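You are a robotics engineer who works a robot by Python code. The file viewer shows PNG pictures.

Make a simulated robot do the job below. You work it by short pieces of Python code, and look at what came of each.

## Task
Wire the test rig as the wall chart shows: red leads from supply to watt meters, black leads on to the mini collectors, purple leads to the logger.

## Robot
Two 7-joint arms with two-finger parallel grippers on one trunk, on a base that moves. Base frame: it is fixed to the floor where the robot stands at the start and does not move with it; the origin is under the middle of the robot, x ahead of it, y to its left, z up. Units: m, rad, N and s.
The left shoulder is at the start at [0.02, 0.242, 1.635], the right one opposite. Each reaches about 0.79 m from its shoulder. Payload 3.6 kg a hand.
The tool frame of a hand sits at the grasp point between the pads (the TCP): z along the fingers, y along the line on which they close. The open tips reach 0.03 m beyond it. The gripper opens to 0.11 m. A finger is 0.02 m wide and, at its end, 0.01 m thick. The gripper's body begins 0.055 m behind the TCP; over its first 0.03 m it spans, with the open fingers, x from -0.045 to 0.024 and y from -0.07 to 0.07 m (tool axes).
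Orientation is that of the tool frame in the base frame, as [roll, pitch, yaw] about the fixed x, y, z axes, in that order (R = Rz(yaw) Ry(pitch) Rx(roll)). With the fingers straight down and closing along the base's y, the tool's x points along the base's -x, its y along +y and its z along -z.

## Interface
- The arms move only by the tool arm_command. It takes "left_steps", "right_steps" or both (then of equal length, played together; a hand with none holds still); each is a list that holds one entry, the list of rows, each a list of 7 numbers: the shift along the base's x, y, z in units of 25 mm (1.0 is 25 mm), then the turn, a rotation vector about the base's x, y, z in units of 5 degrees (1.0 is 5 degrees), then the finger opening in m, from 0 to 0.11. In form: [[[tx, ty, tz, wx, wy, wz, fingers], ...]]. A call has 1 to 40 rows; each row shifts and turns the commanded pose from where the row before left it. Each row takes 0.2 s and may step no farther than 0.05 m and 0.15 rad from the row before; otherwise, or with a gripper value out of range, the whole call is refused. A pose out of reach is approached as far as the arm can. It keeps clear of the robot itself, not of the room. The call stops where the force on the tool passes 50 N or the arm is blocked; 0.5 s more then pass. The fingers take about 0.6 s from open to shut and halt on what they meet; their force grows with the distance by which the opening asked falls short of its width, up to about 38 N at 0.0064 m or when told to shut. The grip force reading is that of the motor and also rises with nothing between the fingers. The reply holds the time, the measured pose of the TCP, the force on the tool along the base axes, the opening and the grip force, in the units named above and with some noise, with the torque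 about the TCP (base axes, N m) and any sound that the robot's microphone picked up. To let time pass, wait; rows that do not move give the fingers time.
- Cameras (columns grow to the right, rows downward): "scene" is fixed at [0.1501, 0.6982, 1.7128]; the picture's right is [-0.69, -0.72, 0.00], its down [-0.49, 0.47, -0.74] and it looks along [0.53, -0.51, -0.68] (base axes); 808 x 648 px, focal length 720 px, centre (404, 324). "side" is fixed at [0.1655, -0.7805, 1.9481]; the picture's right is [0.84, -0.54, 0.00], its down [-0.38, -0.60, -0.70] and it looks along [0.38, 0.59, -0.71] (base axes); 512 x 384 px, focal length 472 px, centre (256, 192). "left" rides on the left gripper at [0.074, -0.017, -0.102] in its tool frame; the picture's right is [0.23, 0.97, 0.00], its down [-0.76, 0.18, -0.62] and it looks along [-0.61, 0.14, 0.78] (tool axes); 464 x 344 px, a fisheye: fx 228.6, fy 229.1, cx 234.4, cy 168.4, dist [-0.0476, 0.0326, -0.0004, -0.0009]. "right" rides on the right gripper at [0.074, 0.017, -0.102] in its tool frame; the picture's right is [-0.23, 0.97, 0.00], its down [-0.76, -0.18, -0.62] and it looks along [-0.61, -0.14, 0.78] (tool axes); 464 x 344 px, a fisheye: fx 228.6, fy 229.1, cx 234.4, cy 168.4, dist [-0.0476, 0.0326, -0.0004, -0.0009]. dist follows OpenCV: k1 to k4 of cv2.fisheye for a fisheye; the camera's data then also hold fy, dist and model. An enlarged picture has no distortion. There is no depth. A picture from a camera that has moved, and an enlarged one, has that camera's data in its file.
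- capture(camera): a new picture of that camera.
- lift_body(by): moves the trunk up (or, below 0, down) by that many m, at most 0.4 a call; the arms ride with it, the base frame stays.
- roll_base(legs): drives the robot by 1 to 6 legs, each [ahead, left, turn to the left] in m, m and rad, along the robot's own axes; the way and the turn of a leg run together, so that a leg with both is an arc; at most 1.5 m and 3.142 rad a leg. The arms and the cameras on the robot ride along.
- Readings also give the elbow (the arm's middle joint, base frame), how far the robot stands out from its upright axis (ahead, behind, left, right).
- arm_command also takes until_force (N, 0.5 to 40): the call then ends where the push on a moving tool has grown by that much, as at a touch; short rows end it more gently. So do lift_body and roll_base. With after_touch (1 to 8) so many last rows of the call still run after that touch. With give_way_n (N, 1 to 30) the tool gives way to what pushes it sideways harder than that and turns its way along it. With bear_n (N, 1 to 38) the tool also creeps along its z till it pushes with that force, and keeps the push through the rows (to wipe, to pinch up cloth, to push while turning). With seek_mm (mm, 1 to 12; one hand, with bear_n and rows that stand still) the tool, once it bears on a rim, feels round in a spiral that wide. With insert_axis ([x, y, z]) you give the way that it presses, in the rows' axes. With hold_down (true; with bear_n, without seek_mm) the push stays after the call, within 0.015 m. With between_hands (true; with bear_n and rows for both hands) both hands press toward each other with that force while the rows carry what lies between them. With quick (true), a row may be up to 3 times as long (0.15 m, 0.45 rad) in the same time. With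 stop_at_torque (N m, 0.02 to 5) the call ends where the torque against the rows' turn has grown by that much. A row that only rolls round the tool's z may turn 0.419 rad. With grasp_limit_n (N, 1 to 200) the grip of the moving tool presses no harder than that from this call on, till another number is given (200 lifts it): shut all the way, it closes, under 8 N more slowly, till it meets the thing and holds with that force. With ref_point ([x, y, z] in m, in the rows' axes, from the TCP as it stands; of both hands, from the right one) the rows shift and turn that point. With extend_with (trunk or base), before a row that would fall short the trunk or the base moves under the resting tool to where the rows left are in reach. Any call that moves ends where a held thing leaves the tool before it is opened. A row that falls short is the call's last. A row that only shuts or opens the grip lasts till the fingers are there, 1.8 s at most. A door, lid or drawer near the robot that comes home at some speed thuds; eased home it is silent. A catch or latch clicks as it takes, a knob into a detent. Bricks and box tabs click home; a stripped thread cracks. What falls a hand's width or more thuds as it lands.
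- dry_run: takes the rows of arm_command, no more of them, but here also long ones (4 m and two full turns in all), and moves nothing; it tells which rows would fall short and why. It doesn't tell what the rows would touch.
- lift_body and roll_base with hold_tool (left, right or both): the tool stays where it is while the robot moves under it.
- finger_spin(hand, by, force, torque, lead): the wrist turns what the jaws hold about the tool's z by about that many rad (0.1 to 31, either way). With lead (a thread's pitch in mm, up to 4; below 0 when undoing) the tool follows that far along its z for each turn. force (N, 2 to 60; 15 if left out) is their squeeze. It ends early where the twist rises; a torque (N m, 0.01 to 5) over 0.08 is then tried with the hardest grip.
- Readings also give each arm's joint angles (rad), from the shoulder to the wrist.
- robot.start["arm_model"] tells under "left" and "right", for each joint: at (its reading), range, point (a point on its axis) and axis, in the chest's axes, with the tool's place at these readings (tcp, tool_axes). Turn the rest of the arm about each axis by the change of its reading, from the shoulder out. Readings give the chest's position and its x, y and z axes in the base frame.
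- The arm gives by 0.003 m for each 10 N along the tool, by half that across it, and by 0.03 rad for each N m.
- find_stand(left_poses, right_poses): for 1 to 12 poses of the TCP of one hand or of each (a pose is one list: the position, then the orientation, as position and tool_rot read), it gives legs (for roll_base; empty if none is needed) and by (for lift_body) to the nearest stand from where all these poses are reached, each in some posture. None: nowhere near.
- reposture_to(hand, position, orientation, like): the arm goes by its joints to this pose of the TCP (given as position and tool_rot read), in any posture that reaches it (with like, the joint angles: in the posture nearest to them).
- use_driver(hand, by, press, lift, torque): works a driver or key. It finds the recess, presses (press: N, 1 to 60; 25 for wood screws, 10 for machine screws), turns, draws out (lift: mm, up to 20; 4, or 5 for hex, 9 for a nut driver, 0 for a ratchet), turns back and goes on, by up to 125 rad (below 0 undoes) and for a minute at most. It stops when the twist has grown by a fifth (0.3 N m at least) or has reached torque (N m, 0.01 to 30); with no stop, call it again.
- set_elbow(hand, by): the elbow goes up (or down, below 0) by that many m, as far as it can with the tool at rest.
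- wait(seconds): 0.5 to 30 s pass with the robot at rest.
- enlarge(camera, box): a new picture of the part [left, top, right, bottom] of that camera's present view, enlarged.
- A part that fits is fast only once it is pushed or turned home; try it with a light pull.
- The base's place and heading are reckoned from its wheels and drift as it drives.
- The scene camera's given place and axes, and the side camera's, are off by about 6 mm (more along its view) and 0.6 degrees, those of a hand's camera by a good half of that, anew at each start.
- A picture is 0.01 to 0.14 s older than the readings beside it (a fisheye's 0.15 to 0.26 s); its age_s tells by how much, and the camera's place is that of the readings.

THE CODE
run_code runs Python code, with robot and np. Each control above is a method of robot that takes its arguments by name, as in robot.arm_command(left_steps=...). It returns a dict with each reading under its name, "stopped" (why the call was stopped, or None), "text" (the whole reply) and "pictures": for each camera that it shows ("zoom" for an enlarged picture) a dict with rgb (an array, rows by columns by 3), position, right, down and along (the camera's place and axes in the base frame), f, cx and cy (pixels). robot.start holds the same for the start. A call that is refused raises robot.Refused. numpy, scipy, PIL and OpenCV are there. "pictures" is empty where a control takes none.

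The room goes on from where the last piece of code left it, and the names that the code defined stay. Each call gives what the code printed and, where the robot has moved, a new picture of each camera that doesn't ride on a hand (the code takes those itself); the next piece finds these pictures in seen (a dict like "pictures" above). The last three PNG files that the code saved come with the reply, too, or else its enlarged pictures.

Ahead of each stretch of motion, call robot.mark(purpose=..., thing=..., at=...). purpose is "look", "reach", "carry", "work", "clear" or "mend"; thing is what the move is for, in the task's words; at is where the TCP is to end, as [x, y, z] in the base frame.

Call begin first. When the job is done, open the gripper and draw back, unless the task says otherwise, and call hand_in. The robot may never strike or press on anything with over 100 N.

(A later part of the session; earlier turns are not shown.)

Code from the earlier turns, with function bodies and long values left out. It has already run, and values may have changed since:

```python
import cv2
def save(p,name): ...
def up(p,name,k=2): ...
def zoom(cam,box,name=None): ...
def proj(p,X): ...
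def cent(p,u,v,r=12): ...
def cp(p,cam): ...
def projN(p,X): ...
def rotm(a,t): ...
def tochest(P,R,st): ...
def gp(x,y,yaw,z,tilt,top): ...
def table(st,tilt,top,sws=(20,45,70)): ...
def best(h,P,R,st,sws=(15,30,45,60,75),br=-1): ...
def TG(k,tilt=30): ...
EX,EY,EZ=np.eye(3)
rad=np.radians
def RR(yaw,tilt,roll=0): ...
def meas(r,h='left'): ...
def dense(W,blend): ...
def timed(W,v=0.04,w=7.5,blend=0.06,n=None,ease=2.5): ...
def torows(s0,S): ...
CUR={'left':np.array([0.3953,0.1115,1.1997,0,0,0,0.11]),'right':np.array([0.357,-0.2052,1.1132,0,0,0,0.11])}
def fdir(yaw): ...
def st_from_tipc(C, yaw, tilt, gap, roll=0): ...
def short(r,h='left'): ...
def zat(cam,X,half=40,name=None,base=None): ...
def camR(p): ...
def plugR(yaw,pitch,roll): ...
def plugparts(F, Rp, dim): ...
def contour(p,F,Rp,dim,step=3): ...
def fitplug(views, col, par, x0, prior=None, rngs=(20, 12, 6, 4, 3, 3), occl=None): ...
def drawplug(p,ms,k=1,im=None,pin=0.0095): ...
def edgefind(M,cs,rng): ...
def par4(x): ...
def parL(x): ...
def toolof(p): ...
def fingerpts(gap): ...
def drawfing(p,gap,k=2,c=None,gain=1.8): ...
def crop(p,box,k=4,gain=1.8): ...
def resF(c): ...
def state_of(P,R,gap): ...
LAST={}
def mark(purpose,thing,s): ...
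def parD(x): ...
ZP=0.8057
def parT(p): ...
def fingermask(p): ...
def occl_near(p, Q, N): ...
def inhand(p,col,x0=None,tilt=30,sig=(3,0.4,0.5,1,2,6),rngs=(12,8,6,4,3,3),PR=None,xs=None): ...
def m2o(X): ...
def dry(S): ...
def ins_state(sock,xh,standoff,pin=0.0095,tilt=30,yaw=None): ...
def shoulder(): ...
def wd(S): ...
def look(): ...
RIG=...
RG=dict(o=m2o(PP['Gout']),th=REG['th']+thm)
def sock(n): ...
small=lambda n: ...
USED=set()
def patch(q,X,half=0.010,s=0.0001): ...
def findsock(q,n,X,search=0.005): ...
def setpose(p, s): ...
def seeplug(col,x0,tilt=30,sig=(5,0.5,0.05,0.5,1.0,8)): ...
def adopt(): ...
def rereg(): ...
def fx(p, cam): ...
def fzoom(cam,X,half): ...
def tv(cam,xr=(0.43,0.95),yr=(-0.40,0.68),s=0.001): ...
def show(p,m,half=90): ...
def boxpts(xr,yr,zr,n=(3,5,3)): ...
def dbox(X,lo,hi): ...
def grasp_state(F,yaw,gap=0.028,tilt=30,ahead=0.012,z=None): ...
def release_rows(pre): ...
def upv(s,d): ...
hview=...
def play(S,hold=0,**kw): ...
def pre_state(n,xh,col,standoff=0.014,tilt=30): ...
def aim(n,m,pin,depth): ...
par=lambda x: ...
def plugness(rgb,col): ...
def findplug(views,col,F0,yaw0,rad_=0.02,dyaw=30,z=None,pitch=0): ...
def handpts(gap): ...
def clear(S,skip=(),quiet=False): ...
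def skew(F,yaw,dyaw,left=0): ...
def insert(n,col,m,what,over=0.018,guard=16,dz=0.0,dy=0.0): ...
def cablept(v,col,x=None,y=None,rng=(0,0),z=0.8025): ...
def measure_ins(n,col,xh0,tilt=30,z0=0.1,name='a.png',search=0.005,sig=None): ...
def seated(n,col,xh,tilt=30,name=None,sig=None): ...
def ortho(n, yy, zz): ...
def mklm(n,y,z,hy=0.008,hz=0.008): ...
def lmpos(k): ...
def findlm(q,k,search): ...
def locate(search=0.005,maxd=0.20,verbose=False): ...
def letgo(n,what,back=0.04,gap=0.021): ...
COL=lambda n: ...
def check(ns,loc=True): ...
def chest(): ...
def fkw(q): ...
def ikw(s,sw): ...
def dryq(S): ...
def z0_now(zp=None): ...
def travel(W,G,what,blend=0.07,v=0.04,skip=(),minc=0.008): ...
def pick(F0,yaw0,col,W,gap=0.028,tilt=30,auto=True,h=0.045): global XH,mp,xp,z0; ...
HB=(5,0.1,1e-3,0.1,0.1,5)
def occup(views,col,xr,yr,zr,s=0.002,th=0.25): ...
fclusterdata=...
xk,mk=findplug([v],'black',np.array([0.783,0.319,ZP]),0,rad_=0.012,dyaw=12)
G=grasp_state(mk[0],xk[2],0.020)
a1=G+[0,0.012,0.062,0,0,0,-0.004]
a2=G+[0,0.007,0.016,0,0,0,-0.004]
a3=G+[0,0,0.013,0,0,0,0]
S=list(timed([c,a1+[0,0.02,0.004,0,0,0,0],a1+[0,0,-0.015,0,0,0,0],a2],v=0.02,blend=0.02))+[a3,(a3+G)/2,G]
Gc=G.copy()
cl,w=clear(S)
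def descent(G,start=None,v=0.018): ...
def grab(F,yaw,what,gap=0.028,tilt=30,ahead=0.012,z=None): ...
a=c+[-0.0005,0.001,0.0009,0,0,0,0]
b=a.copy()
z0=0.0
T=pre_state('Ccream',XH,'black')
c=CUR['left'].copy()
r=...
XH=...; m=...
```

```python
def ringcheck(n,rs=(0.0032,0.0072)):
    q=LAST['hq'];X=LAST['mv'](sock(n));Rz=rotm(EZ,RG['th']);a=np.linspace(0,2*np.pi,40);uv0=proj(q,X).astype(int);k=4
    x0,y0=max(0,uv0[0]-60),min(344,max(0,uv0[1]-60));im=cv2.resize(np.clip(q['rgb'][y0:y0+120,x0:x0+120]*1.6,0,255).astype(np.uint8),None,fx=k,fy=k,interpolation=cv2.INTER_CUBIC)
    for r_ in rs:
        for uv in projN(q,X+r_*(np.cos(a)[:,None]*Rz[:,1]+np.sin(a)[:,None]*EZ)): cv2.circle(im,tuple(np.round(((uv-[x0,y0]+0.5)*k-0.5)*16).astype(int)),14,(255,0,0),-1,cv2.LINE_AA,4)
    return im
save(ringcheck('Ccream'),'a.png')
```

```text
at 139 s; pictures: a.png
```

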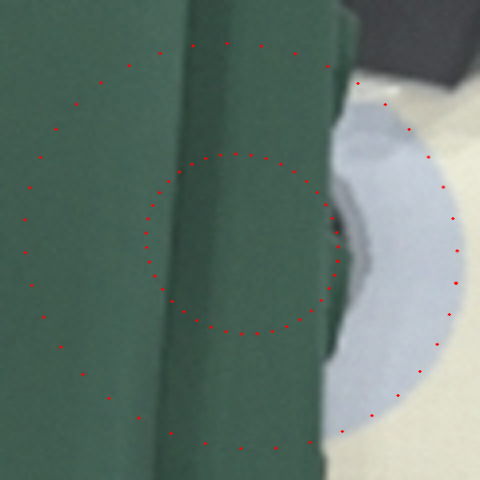

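```python
r=insert('Ccream','black',m,'black lead plug into cream collector',dy=0.0002,dz=0.0002);d=seated('Ccream','black',XH,sig=HB)
if 'snap' in r['text'] and abs(d[0])<2.2:
    r=letgo('Ccream','black lead plug in cream collector',back=0.035)
    save(check(['Ccream']),'a.png')
    vsd=fzoom('side',[0.76,0.25,0.81],43);xk,mk=findplug([vsd],'black',np.array([0.79,0.225,ZP]),-45,rad_=0.025,dyaw=36);up(drawplug(vsd,mk),'b.png',1.5)
    save(tv('scene',yr=(0.0,0.55),xr=(0.46,0.88)),'c.png')
```

```text
t=142.1 rows=19 stop=stopped in row 15 (left hand): the force on the tool changed by as much as was asked; the commanded pose now lies on the row's line, as far along as the tool got F=[-5.6, 0.9, 1.7] gap=0.0098 grip=37.5 q=[ 1.13  2.22 -1.76  2.01  1.25 -0.52  0.98] off [-19.2  -1.2  -0.3   0.1  -0.6   0.3] chest z 1.2342
  >> heard: snap
  >> stops so far: 1, the hardest at 63 N
   resynced
short of home mm [ 1.2  0.9 -0.2]
rig shift mm/deg [ 1.2  -1.13 -0.04  0.04  0.13 -0.07] sd [0.22 0.09 0.12] sockets ['Yout', 'Ydata', 'Gout'] labels 14 res max 1.3
in hand [13.58 -0.12  0.   -0.42  2.52 -1.28] (80, 179, 0.29)
socket - plug front mm [-0.5  -0.14  0.22]
t=143.9 rows=6 stop=None F=[-0.4, 0.6, -0.2] gap=0.0209 grip=0.1 q=[ 1.07  2.33 -1.69  2.1   1.32 -0.5   0.93] off [ 0.3 -0.3  0.1  0.1  0.5 -0.4] chest z 1.2342
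  >> stops so far: 1, the hardest at 63 N
rig shift mm/deg [ 0.6  -0.23  1.89  0.09  0.16 -0.14] sd [0.13 0.15 0.15] sockets ['Yout', 'Ydata', 'Gout', 'Cblack'] labels 14 res max 1.3
   Ccream out by mm / yaw / pitch / roll [-1.2 -1.2  3.8 -6. ] (144, 199, 0.67)
plug [ 7.956e+02  2.197e+02 -4.250e+01  2.000e-01] (24, 38, 0.21) coarse 0.60 [798. 222. -39.]
at 144 s; pictures: scene, side, a.png, b.png, c.png
```

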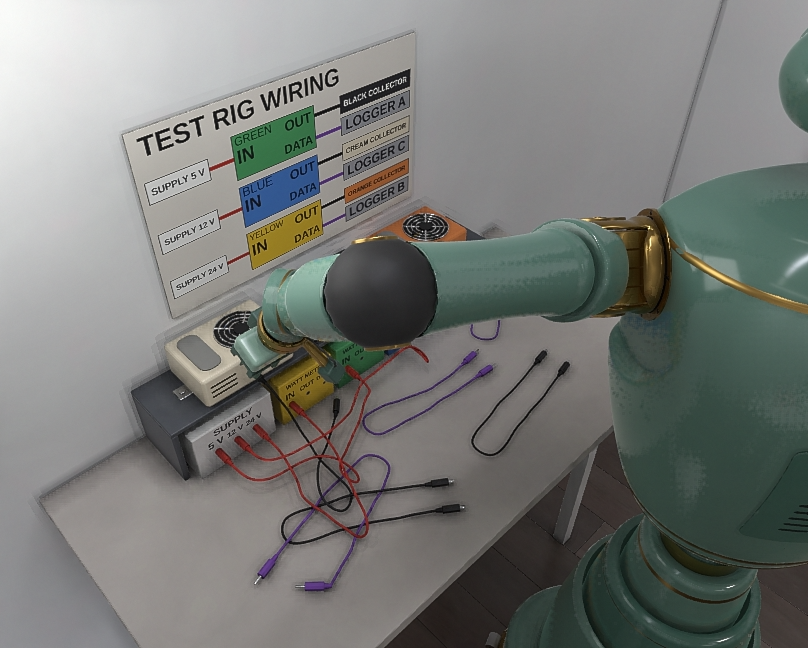

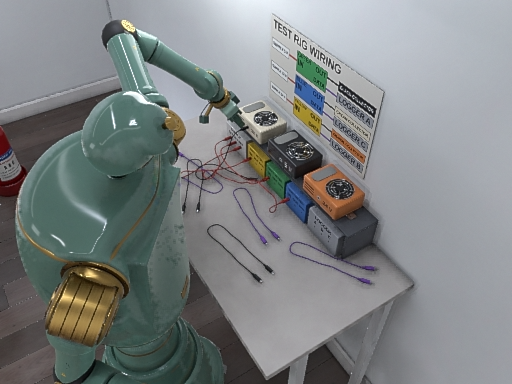

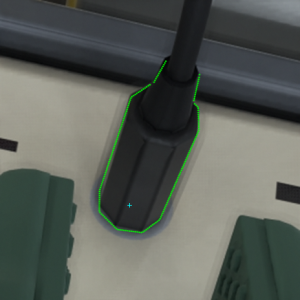

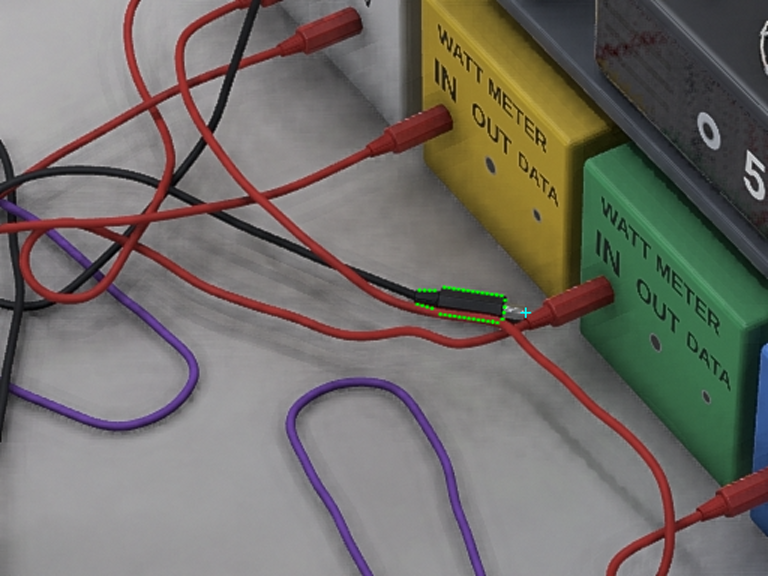

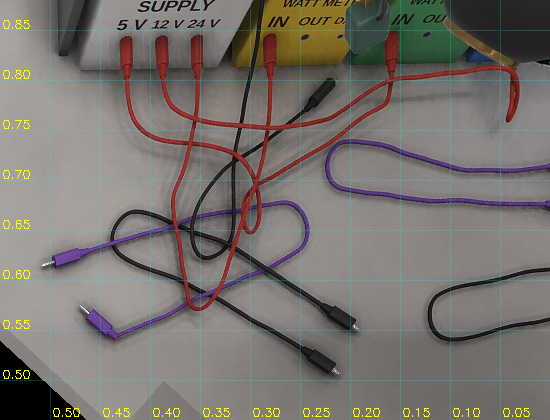

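```python
def slices(O,ys_):
    for y_ in ys_:
        o=O[np.abs(O[:,1]-y_)<0.0015]
        if len(o):
            lab=fclusterdata(o,0.005,'distance') if len(o)>1 else np.ones(1,int);print(round(y_,2),[o[lab==l].mean(0)[[0,2]].round(3).tolist() for l in set(lab)])
hb=cp(setpose(LAST['p'],CUR['left']),'left');vsd=fzoom('side',[0.76,0.16,0.82],55);vsc=fzoom('scene',[0.76,0.16,0.82],90)
O=occup([hb,vsd,vsc],'red',(0.70,0.81),(0.03,0.30),(0.80,0.88));slices(O,np.arange(0.04,0.30,0.02))
v=hview(np.array([0.785,0.23,ZP]),40);vsc2=fzoom('scene',[0.785,0.23,0.805],67);xk,mk=findplug([vsc2],'black',np.array([0.797,0.222,ZP]),-42,rad_=0.012,dyaw=12)
save(np.hstack([drawplug(v,mk),cv2.resize(drawplug(vsc2,mk),(579,464),interpolation=cv2.INTER_AREA)]),'a.png')
for dy_ in (0,8): clear([grasp_state(*skew(mk[0],xk[2],dy_),0.022)])
```

```text
0.08 [[0.797, 0.819]]
0.1 [[0.786, 0.834]]
0.12 [[0.777, 0.847]]
0.14 [[0.773, 0.854], [0.758, 0.876], [0.762, 0.87], [0.766, 0.864]]
0.18 [[0.798, 0.839]]
0.2 [[0.788, 0.871]]
0.22 [[0.809, 0.832]]
0.24 [[0.8, 0.853]]
0.26 [[0.799, 0.859]]
0.28 [[0.802, 0.855]]
plug [795.7 220.9 -42.9  -2.9] (74, 76, 0.27) coarse 0.61 [796. 221. -42.]
clear {'table': (0.0005, 'finger', 0), 'rig': (0.0062, 'palm', 0), 'wall': (0.1662, 'palm', 0), 'plug': (0.0171, 'finger', 0)} wrist dist 0.403..0.403
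clear {'table': (0.0005, 'finger', 0), 'rig': (0.0097, 'finger', 0), 'wall': (0.1697, 'finger', 0), 'plug': (0.0191, 'finger', 0)} wrist dist 0.392..0.392
at 144 s; pictures: a.png
```

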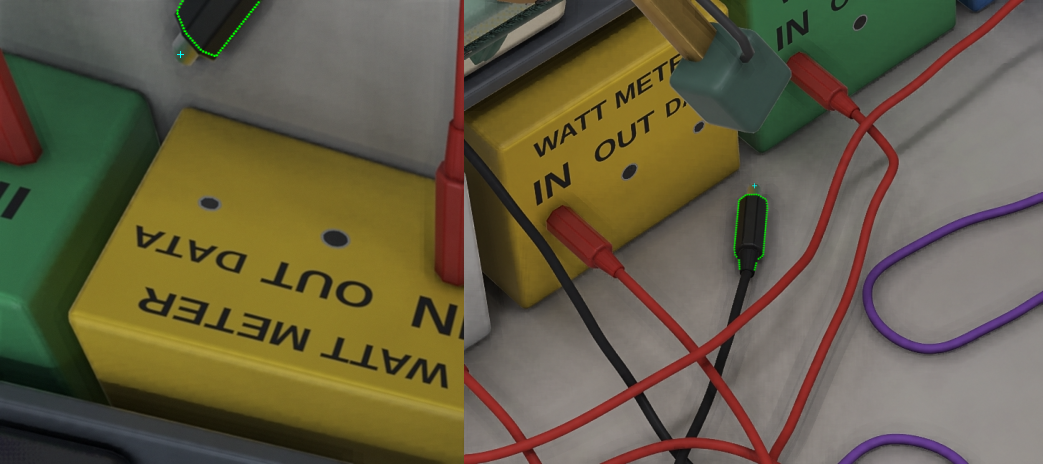

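```python
G=grasp_state(mk[0],xk[2]+3,0.020,ahead=0.0125);c=CUR['left'].copy()
A=st_from_tipc([0.783,0.246,0.826],-28,30,0.018);PG=G+[0,0,0.014,0,0,0,0]
r=travel([A+[-0.002,0.02,0.145,14,0,0,0],A+[0,0,0.07,0,0,0,0],A,PG],G,('reach','black lead plug'),blend=0.03,v=0.025,minc=0.005)
if r:
    v=hview(mk[0]-0.014*mk[1][:,0]);xk2,mk2=findplug([v],'black',mk[0],xk[2],rad_=0.008,dyaw=9)
    save(np.hstack([drawplug(v,mk2),cv2.resize(LAST['p']['rgb'],(626,464),interpolation=cv2.INTER_CUBIC)]),'a.png')
```

```text
clear {'table': (0.0005, 'finger', 13), 'rig': (0.01, 'palm', 13), 'wall': (0.1637, 'finger', 0), 'plug': (0.0153, 'finger', 9)} wrist dist 0.314..0.398
t=147.0 rows=13 stop=None F=[-0.8, 0.0, -0.2] gap=0.0205 grip=0.0 q=[ 1.26  1.92 -2.17  1.93  0.77 -0.11  0.65] off [-1.8  1.7 -1.6  0.1  0.1  0.1] chest z 1.2345
  >> stops so far: 1, the hardest at 63 N
plug [797.  218.8 -42.7   2.4] (95, 157, 0.33) coarse 0.60 [796.7 218.9 -45.9]
at 147 s; pictures: scene, side, a.png
```

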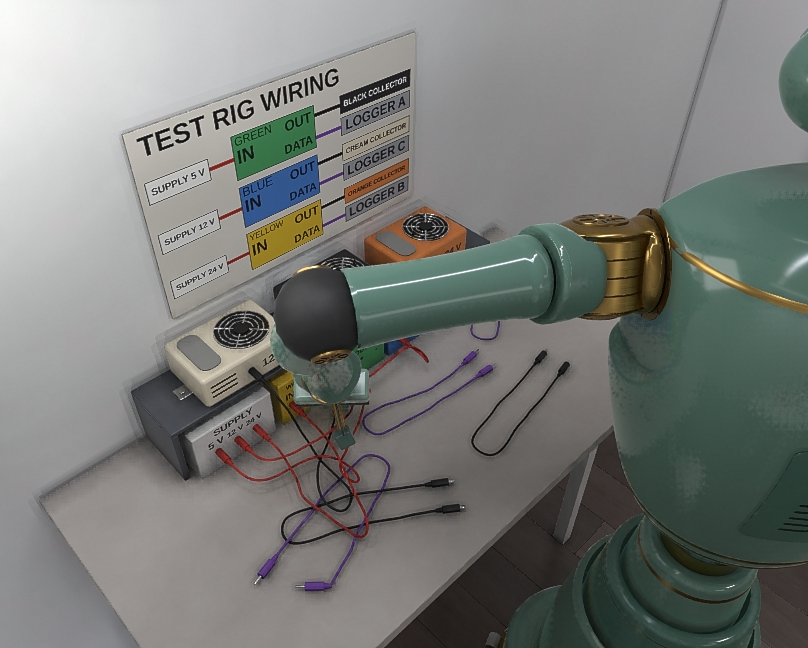

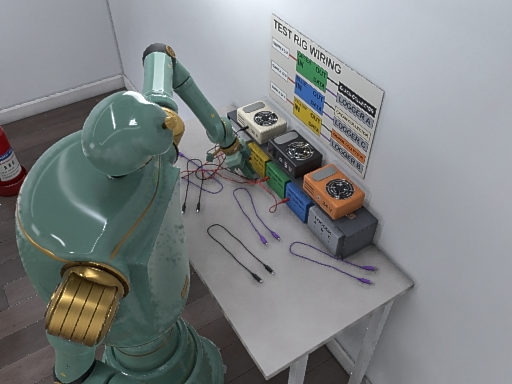

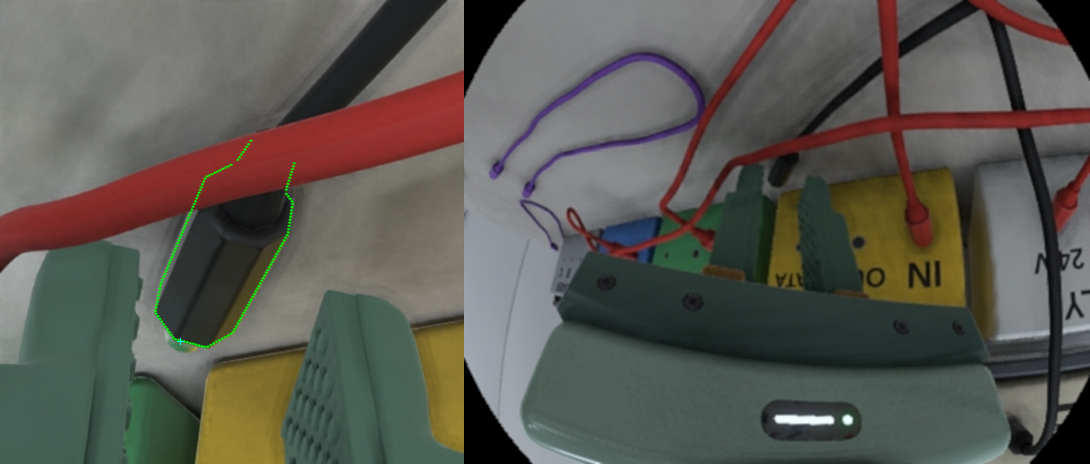

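```python
G=grasp_state(mk2[0],xk2[2]+2,0.020,ahead=0.012);cl,w=clear([G])
r=grab(mk2[0],xk2[2]+2,'black lead plug',gap=0.020);z0=min(z0_now(),0.3);print(z0)
im1=zoom('left',[205,100,275,170])['rgb'];c=CUR['left'].copy()
if 0.009<r['left_finger_gap']<0.011 and not r['stopped']:
    r=travel([c+[-0.001,0.003,0.05,4,0,0,0],c+[-0.012,-0.01,0.088,12,-4,0,0],[0.725,0.13,0.915,-20,20,0,0]],None,('carry','black lead plug to blue watt meter OUT'),blend=0.03,v=0.022,minc=0.005)
save(np.hstack([im1,cv2.resize(LAST['p']['rgb'],(626,464),interpolation=cv2.INTER_CUBIC)]),'a.png');save(tv('scene',yr=(0.0,0.55),xr=(0.46,0.88)),'b.png')
```

```text
clear {'table': (0.0005, 'finger', 0), 'rig': (0.0074, 'palm', 0), 'wall': (0.1674, 'palm', 0), 'plug': (0.0206, 'finger', 0)} wrist dist 0.399..0.399
t=149.4 rows=7 stop=None F=[0.4, -0.1, 0.8] gap=0.01 grip=38.2 q=[ 1.32  1.87 -2.23  1.89  0.74 -0.09  0.65] off [ 2.2 -0.5 -0.1 -0.4  0.1  0. ] chest z 1.2345
  >> stops so far: 1, the hardest at 63 N
-0.14691822809153052
clear {'table': (0.0046, 'finger', 0), 'rig': (0.0069, 'palm', 0), 'wall': (0.1669, 'palm', 0), 'plug': (0.0255, 'finger', 0)} wrist dist 0.263..0.397
t=152.6 rows=12 stop=None F=[0.8, 1.6, -0.1] gap=0.01 grip=37.7 q=[ 1.24  1.87 -1.84  2.44  0.97 -1.03  1.51] off [-0.3  0.9  0.9  0.1  0.1 -0.3] chest z 1.2337
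  >> stops so far: 1, the hardest at 63 N
at 153 s; pictures: scene, side, a.png, b.png
```

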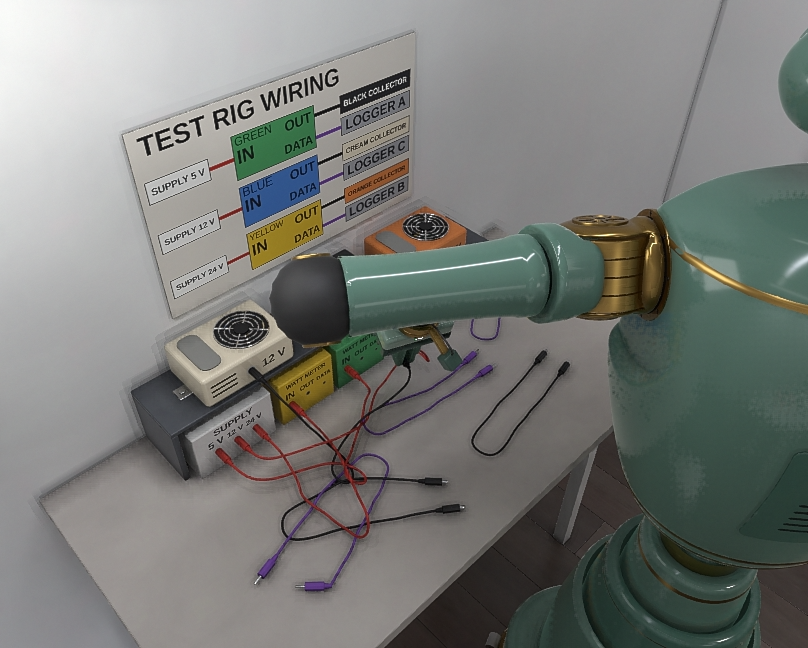

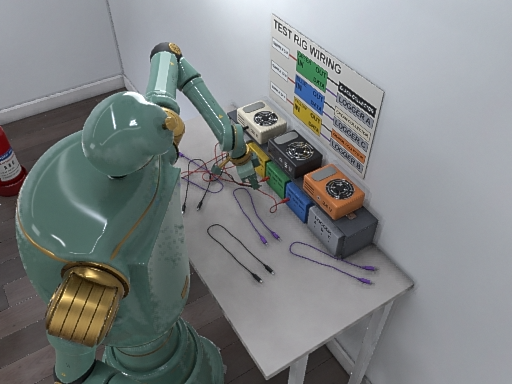

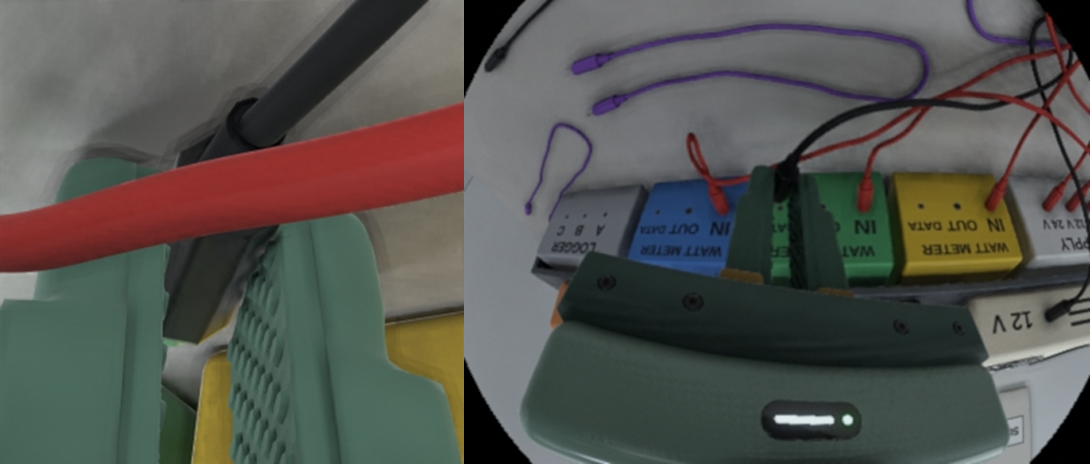

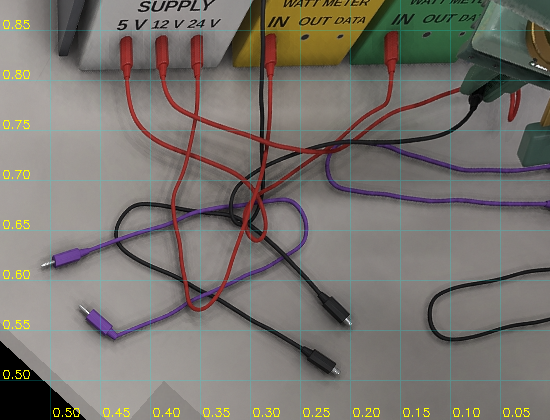

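```python
seeplug('black',np.array([10,0,z0,0,0,0]),sig=(5,.1,3,.1,.5,5));XH,m,q=seeplug('black',np.array([10,0,z0,0,0,0]),sig=HB)
T=pre_state('Bout',XH,'black');c=CUR['left'].copy()
S=timed([c,[0.722,0.045,0.905,-5,27,0,0],T+[-0.018,-0.004,0.016,0,0,0,0],T],blend=0.03,v=0.0075,ease=1.5);cl,w=clear(S);mark('carry','black lead plug to blue watt meter OUT',T)
if cl>0.008 and w>0.25 and dry(S):
    r=play(S,until_force=4)
    if not r['stopped']: XH,m=measure_ins('Bout','black',XH,z0=z0,sig=HB)
    save(tv('scene',yr=(0.0,0.55),xr=(0.46,0.88)),'b.png')
```

```text
in hand [ 7.56 -0.5   0.09 -0.33 -0.52 -0.36] (72, 180, 0.24)
in hand [ 8.13 -0.48 -0.15 -0.53 -0.05 -1.05] (73, 181, 0.23)
clear {'table': (0.0337, 'finger', 21), 'rig': (0.023, 'finger', 21), 'wall': (0.183, 'finger', 21), 'plug': (0.0135, 'finger', 21)} wrist dist 0.250..0.319
dry: 22 every row is in reach
t=159.3 rows=22 stop=None F=[0.2, 1.0, -0.8] gap=0.01 grip=37.6 q=[ 1.27  1.29 -1.92  2.22  0.87 -1.49  2.45] off [ 0.9 -1.  -1.7  0.  -0.1 -0.1] chest z 1.2345
  >> stops so far: 1, the hardest at 63 N
rig shift mm/deg [ 0.41  0.91  0.1   0.14 -0.06 -0.14] sd [0.1  0.09 0.05] sockets ['Gout', 'Gdata', 'Bdata', 'LA', 'LB', 'LC'] labels 10 res max 2.7
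in hand [ 9.96 -0.16 -1.28 -0.5   0.17 -0.05] (106, 178, 0.36)
in hand [ 7.6  -0.5  -0.15 -0.2  -1.49 -0.12] (102, 176, 0.45)
socket - tip mm [14.64  1.78  0.97]
at 159 s; pictures: scene, side, a.png, b.png
```

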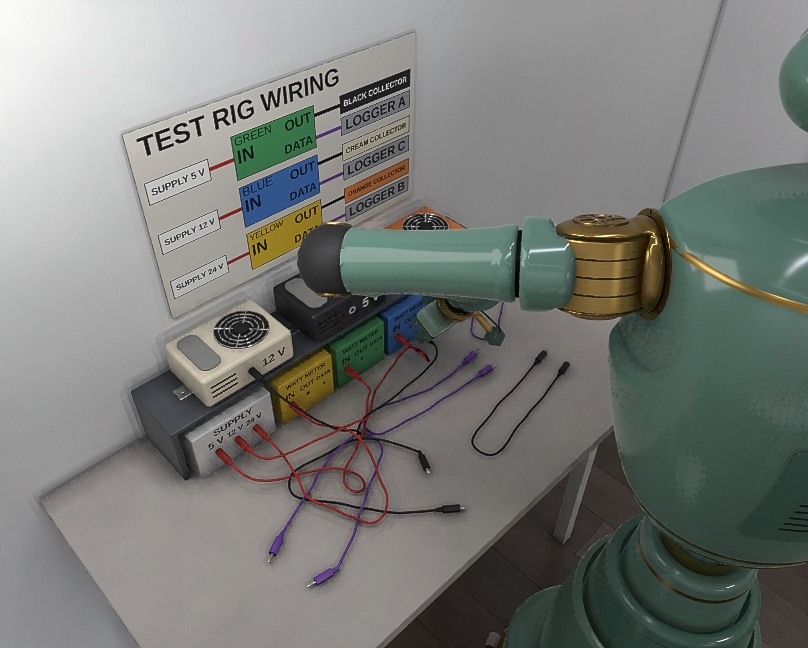

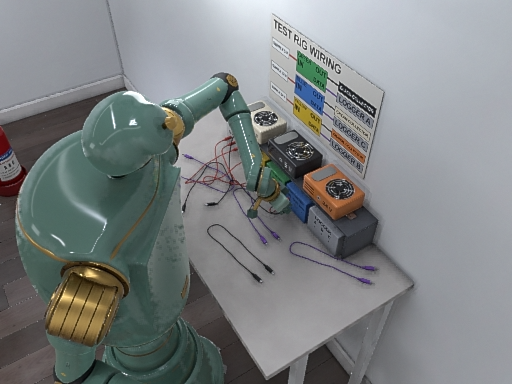

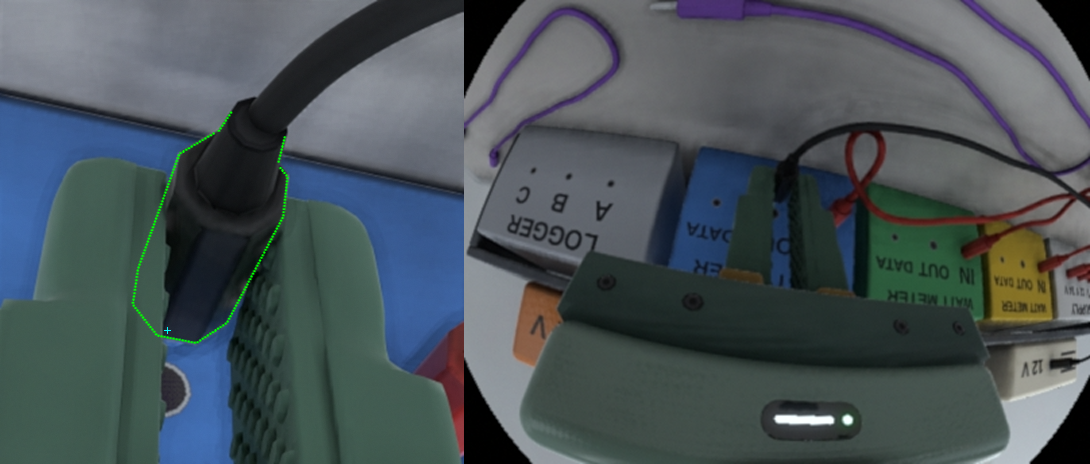

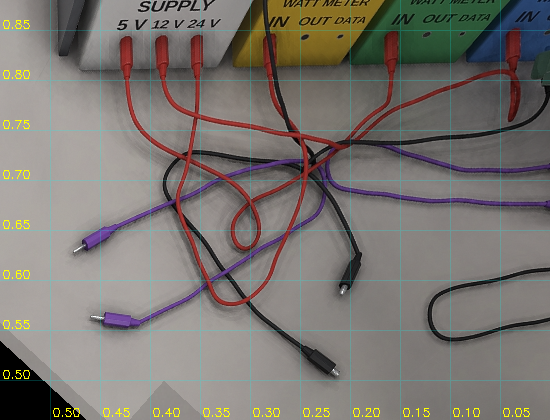

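```python
def sidecheck(n,ms,pin,cam='side',k=7,half=45):
    X=LAST['mv'](sock(n));v=fzoom(cam,X-0.012*EX,43 if cam=='side' else 67)
    # anchor the picture on the free sockets near by
    offs=[]
    for n2 in RIG:
        if n2 in USED or n2==n or np.linalg.norm(RIG[n2]-RIG[n])>0.12: continue
        X2=LAST['mv'](sock(n2));uv=proj(v,X2)
        if not(20<uv[0]<v['rgb'].shape[1]-20 and 20<uv[1]<v['rgb'].shape[0]-20): continue
        c,a=cent(v,*uv,r=9)
        if 10<a<70 and np.linalg.norm(c-uv)<6: offs.append(c-uv)
    off=np.mean(offs,0) if offs else np.zeros(2);print('anchor',np.round(offs,1).tolist())
    uv0=(proj(v,X-0.012*EX)+off).astype(int);x0,y0=uv0-half;im=cv2.resize(np.clip(v['rgb'][y0:y0+2*half,x0:x0+2*half]*1.5,0,255).astype(np.uint8),None,fx=k,fy=k,interpolation=cv2.INTER_CUBIC)
    dr=lambda X,c:cv2.circle(im,tuple(np.round(((proj(v,X)+off-[x0,y0]+0.5)*k-0.5)*16).astype(int)),24,c,-1,cv2.LINE_AA,4)
    dr(X,(255,0,0));a=np.linspace(0,2*np.pi,17)
    for m_,c in zip(ms,[(0,255,0),(255,255,0),(255,0,255)]):
        dr(m_[0]+pin*m_[1][:,0],c)
        for t in a: dr(m_[0]+0.0056*(np.cos(t)*m_[1][:,1]+np.sin(t)*m_[1][:,2]),c)
    return im
_,m1,_=seeplug('black',np.array([8,0,0,0,0,0]),sig=HB);_,m2,_=seeplug('black',np.array([11,0,-1.6,0,0,0]),sig=HB)
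save(sidecheck('Bout',[m1,m2],0.0095),'a.png')
```

```text
in hand [ 7.27 -0.54 -0.   -0.1  -1.77 -0.06] (100, 176, 0.39)
in hand [10.63 -0.05 -1.6  -0.52  0.57 -0.37] (107, 178, 0.33)
anchor [[0.7, 1.9], [1.1, 1.6]]
at 159 s; pictures: a.png
```

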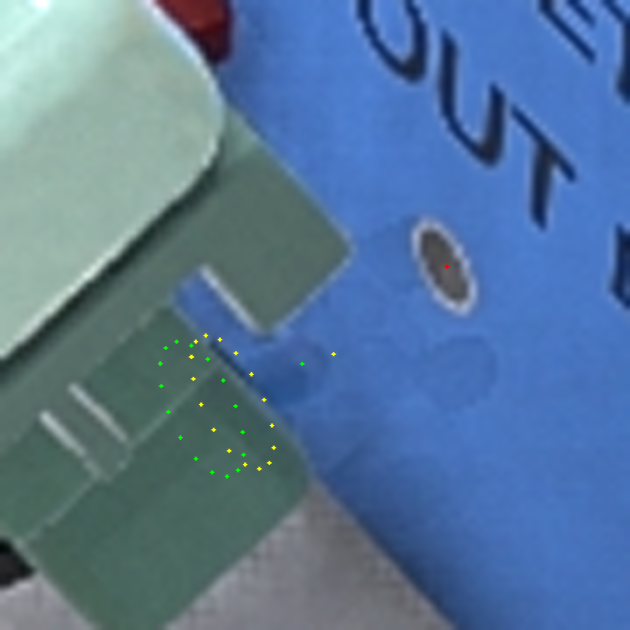

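```python
XH,m,q=seeplug('black',np.array([9.7,0,-1.1,0,0,0]),sig=HB)
r=insert('Bout','black',m,'black lead plug into blue watt meter OUT');d=seated('Bout','black',XH,sig=HB)
if 'snap' in r['text'] and abs(d[0])<2.2:
    r=letgo('Bout','black lead plug in blue OUT',gap=0.019)
    save(check(['Bout','Bin']),'a.png');save(tv('scene',yr=(-0.18,0.55),xr=(0.46,0.88)),'b.png')
```

```text
in hand [ 9.61 -0.21 -1.1  -0.47 -0.    0.19] (106, 177, 0.38)
t=162.7 rows=18 stop=stopped in row 15 (left hand): the force on the tool changed by as much as was asked; the commanded pose now lies on the row's line, as far along as the tool got F=[-3.4, -0.7, -0.4] gap=0.01 grip=38.2 q=[ 1.28  1.3  -1.89  2.16  0.9  -1.42  2.34] off [-18.1  -1.6   0.1  -0.6  -0.6  -0.1] chest z 1.2345
  >> heard: snap
  >> stops so far: 1, the hardest at 63 N
   resynced
short of home mm [ 0.1  1.3 -0.8]
rig shift mm/deg [ 0.3  -0.88  0.53 -0.02 -0.03 -0.21] sd [0.08 0.09 0.04] sockets ['Gout', 'Gdata', 'Bdata', 'LA', 'LB', 'LC'] labels 11 res max 3.4
in hand [ 9.85 -0.34 -1.1  -0.84  0.45  0.68] (98, 178, 0.35)
socket - plug front mm [-0.01 -0.08 -0.11]
t=165.0 rows=6 stop=None F=[0.0, -0.9, -0.6] gap=0.0184 grip=0.1 q=[ 1.32  1.36 -1.85  2.31  0.99 -1.57  2.39] off [-0.1  0.8  0.4  0.4  0.5  0.4] chest z 1.2345
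  >> stops so far: 1, the hardest at 63 N
rig shift mm/deg [-0.72 -0.57 -0.29  0.    0.14 -0.1 ] sd [0.1  0.11 0.07] sockets ['Gout', 'Gdata', 'Bdata', 'LA', 'LB', 'LC'] labels 12 res max 2.6
   Bout out by mm / yaw / pitch / roll [-0.7 -2.6  2.1 -3.6] (167, 202, 0.75)
   Bin out by mm / yaw / pitch / roll [-0.3 -2.5  2.3  0.9] (207, 208, 1.04)
at 165 s; pictures: scene, side, a.png, b.png
```

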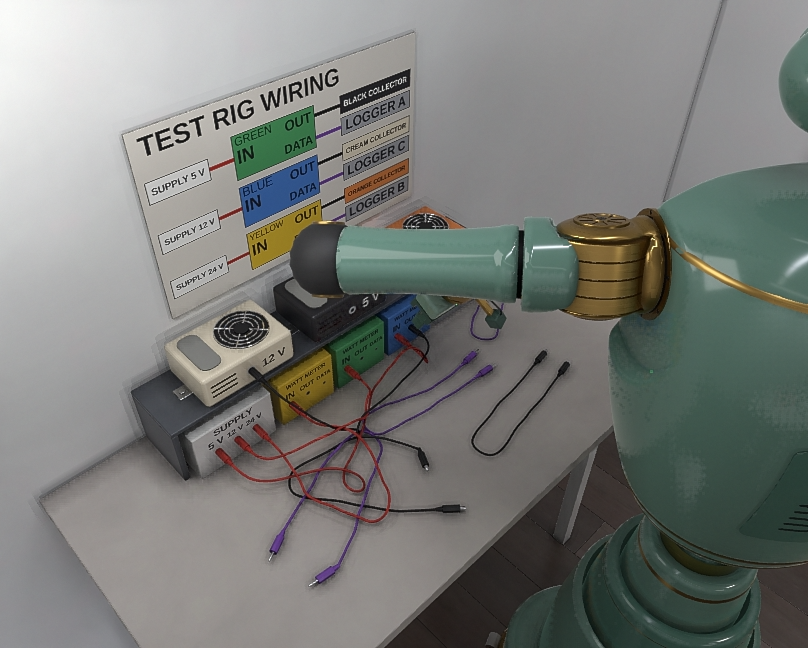

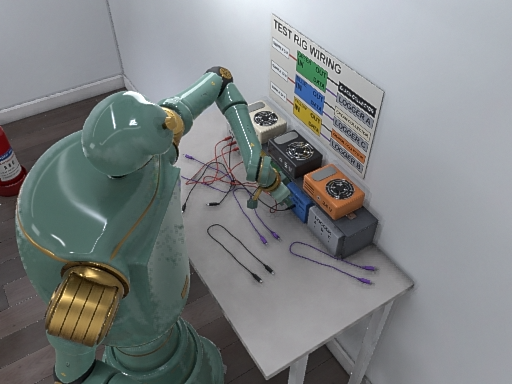

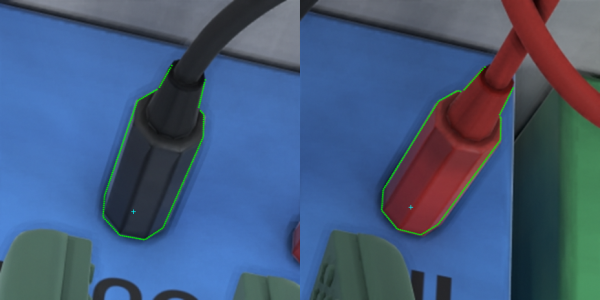

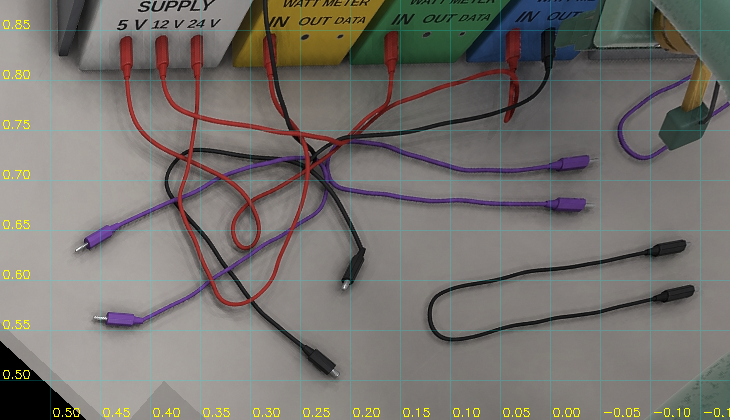

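```python
save(fzoom('scene',[0.69,0.29,0.81],75),'a.png');up(fzoom('side',[0.70,0.27,0.81],43),'b.png',1.8)
```

```text
at 165 s; pictures: a.png, b.png
```

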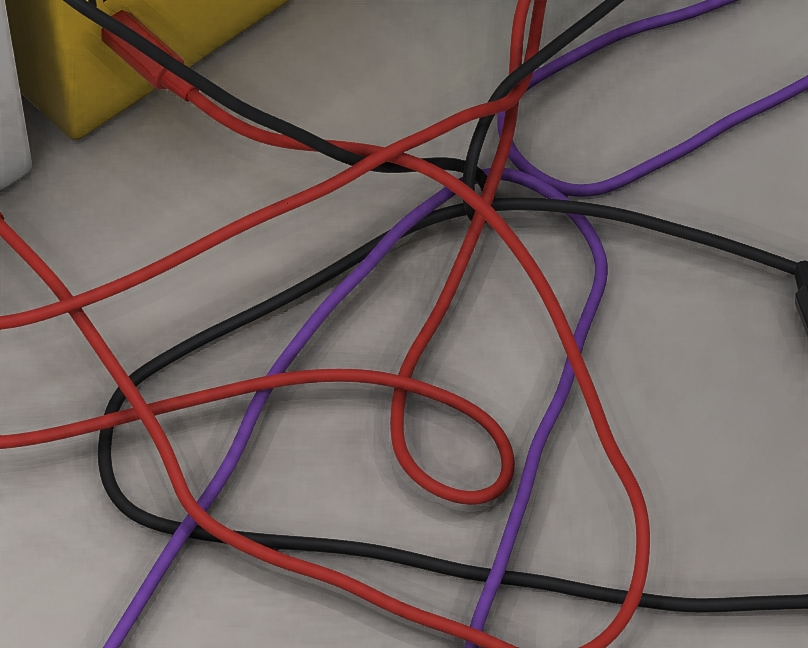

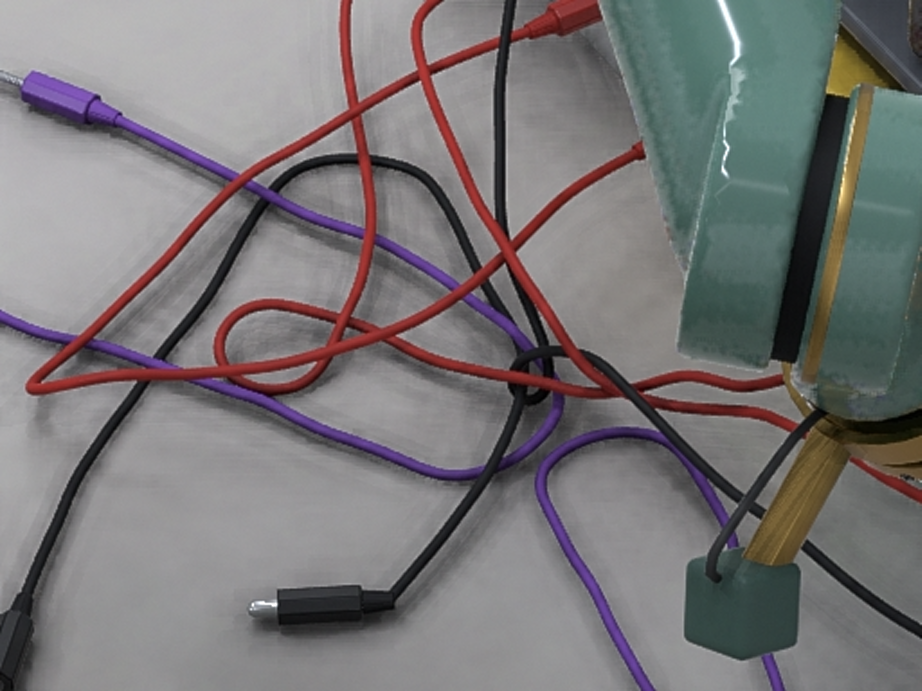

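```python
vsc=fzoom('scene',[0.57,0.21,0.805],67);xk,mk=findplug([vsc],'black',np.array([0.597,0.206,ZP]),-207,rad_=0.015,dyaw=21);xb,mb=findplug([vsc],'black',np.array([0.512,0.218,ZP]),-125,rad_=0.012,dyaw=12)
save(drawplug(vsc,[mk,mb])[100:560,150:660],'a.png')
G=grasp_state(mk[0],xk[2]);mark('reach','black lead plug',G)
r=robot.lift_body(by=0.06);LAST['r']=r;p=look();print(r['stopped'],r['chest position'],r['chest axes'],r['left_joint angles'],shoulder())
g_=CUR['left']+[0,0,0.06,0,0,0,0];me=0.6*state_of(*toolof(p),g_[6])+0.4*state_of(*meas(r),g_[6]);print(((me-g_)*1e3)[:3]);CUR['left']=g_+0.7*(me-g_)
for sw in (20,40,60,80,100):
    print(sw,[(q.round(2).tolist(),round(mg,2)) for q,mg,E in ikw(G,sw)])
```

```text
plug [ 598.8  203.7 -206.    -6.8] (75, 86, 0.29) coarse 0.55 [ 597.  204. -204.]
plug [ 509.6  219.8 -129.9   -1.1] (57, 109, 0.09) coarse 0.69 [ 508.  221. -131.]
None [0.2696, -0.0624, 1.2939] [[0.7817, -0.6198, -0.0691], [0.6213, 0.7836, -0.0001], [0.0542, -0.0428, 0.9976]] [0.705, 1.319, -1.196, 2.26, 1.018, -1.653, 2.278] [0.4350643  0.11499571 1.29273307]
[ 0.79383391  0.40132341 -1.08663037]
20 []
40 []
60 [([-0.42, 0.66, 0.16, 1.87, 1.77, -2.47, -1.89], np.float64(0.39))]
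80 [([-0.44, 0.93, -0.05, 1.87, 1.75, -2.07, -1.97], np.float64(0.65)), ([-0.44, 0.93, -0.05, 1.87, -2.79, 2.07, -0.24], np.float64(0.07))]
100 [([-0.33, 1.2, -0.37, 1.87, 1.76, -1.7, -2.04], np.float64(0.65)), ([-0.33, 1.2, -0.37, 1.87, -2.42, 1.7, 0.07], np.float64(0.44))]
at 166 s; pictures: scene, side, a.png
```

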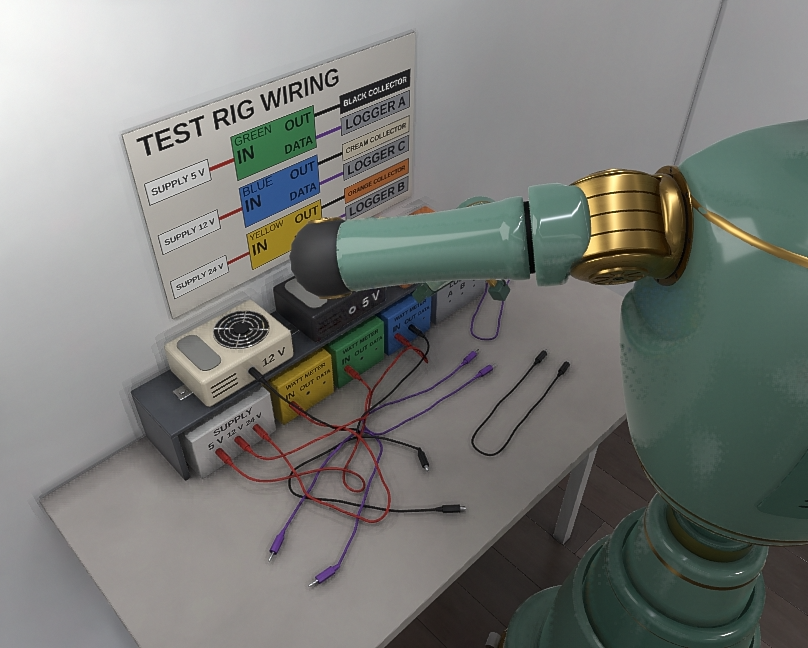

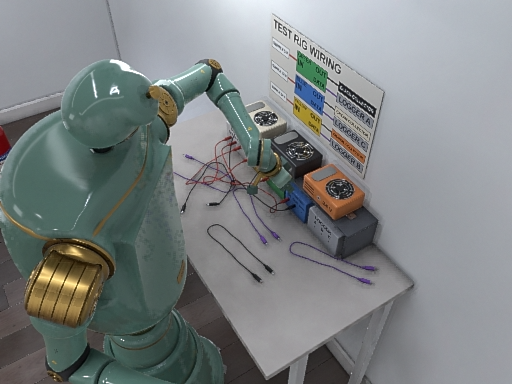

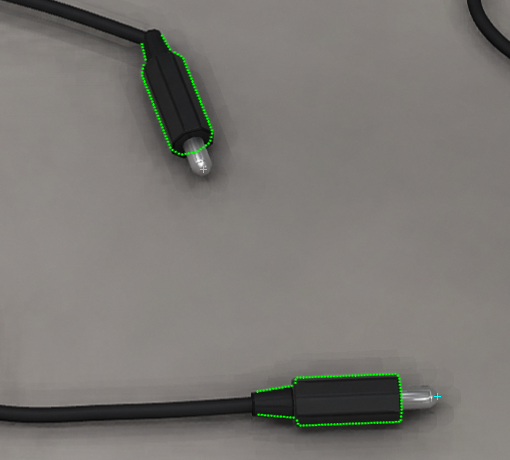

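```python
r=pick(mk[0],xk[2],'black',lambda PG:[[0.715,0.09,0.945,-70,27,0],PG+[0.015,-0.015,0.03,25,0,0,0]],gap=0.026)
```

```text
clear {'table': (0.0005, 'finger', 31), 'rig': (0.0391, 'cam', 31), 'wall': (0.1662, 'wrist', 21), 'plug': (0.0277, 'cam', 31)} wrist dist 0.292..0.405
t=173.0 rows=31 stop=None F=[-0.2, 0.2, 0.1] gap=0.0254 grip=0.1 q=[ 0.23  1.49 -1.06  2.    1.85 -1.41 -2.05] off [-1.6 -0.  -1.2  0.2 -0.1 -0.1] chest z 1.2963
  >> stops so far: 1, the hardest at 63 N
plug [ 599.1  203.1 -206.4    1.5] (121, 156, 0.2) coarse 0.71 [ 599.8  202.7 -206. ]
t=175.3 rows=9 stop=None F=[1.0, 0.0, -0.7] gap=0.0098 grip=38.4 q=[ 0.21  1.37 -1.08  1.87  1.78 -1.4  -2.09] off [-0.8  0.5 -0.4  0.  -0.  -0.1] chest z 1.2963
  >> stops so far: 1, the hardest at 63 N
in hand [ 8.61 -0.24  0.21  0.57 -0.02  1.61] (89, 177, 0.72)
at 175 s; pictures: scene, side, a.png
```

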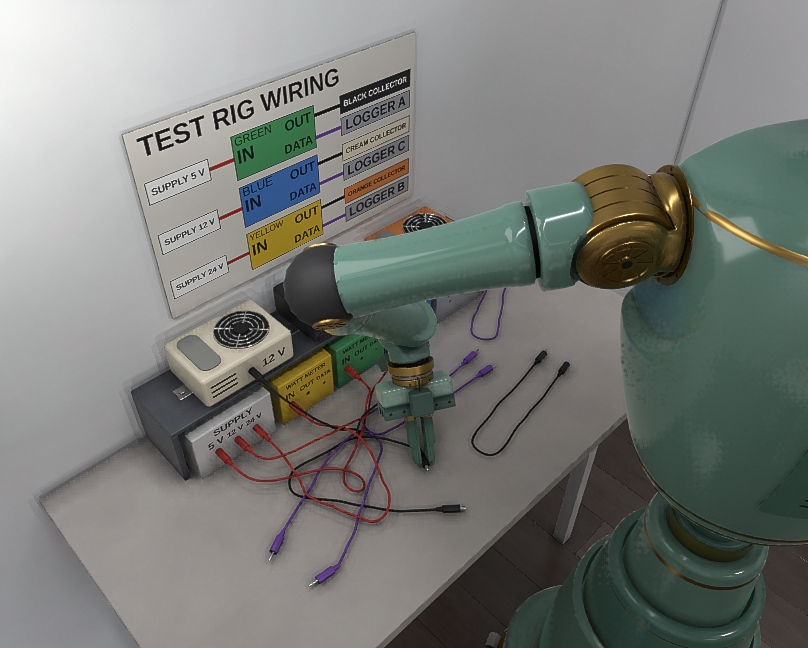

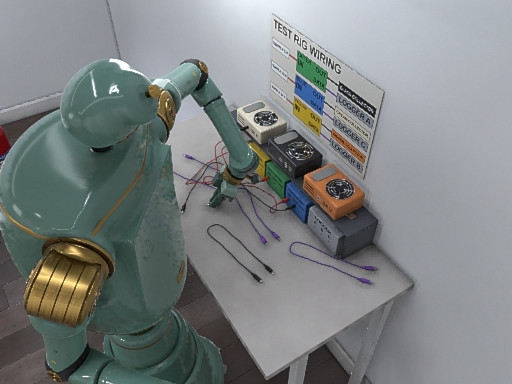

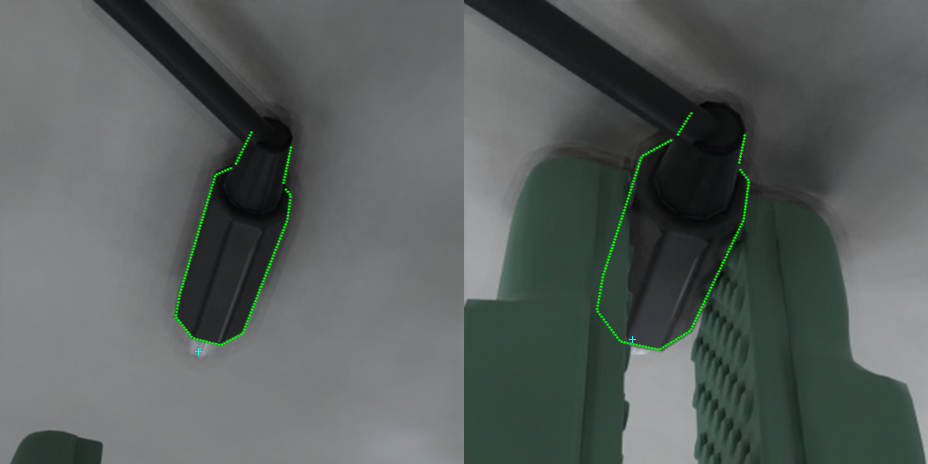

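```python
def fingercheck(Fw,yaw,hyps,cam='scene',k=5,half=70,tilt=30):
    v=fzoom(cam,Fw,67 if cam=='scene' else 43);uv0=proj(v,Fw-0.005*fdir(yaw)+0.008*EZ).astype(int);x0,y0=uv0-half
    im=cv2.resize(np.clip(v['rgb'][y0:y0+2*half,x0:x0+2*half]*1.6,0,255).astype(np.uint8),None,fx=k,fy=k,interpolation=cv2.INTER_CUBIC)
    px=lambda X:np.round(((projN(v,np.array(X))-[x0,y0]+0.5)*k-0.5)*16).astype(np.int32);R=RR(yaw,tilt)
    for (ah,z),c in zip(hyps,[(255,0,0),(255,255,0)]):
        C=Fw-ah/1e3*fdir(yaw)-z/1e3*EZ
        for s in (1,-1): cv2.polylines(im,[px([C+R@a for a in ([-.01,s*.0053,-.012],[-.01,s*.0053,0],[-.01,s*.009,0])])],False,c,1,cv2.LINE_AA,4)
    a=rad(22.5+45*np.arange(9));cv2.polylines(im,[px(Fw+0.0058*(np.cos(a)[:,None]*fdir(yaw+90)+np.sin(a)[:,None]*EZ))],False,(0,255,0),1,cv2.LINE_AA,4)
    return im
save(fingercheck(mk[0],xk[2],[(8.6,0.2),(11.5,-1.3)]),'a.png')
```

```text
at 175 s; pictures: a.png
```

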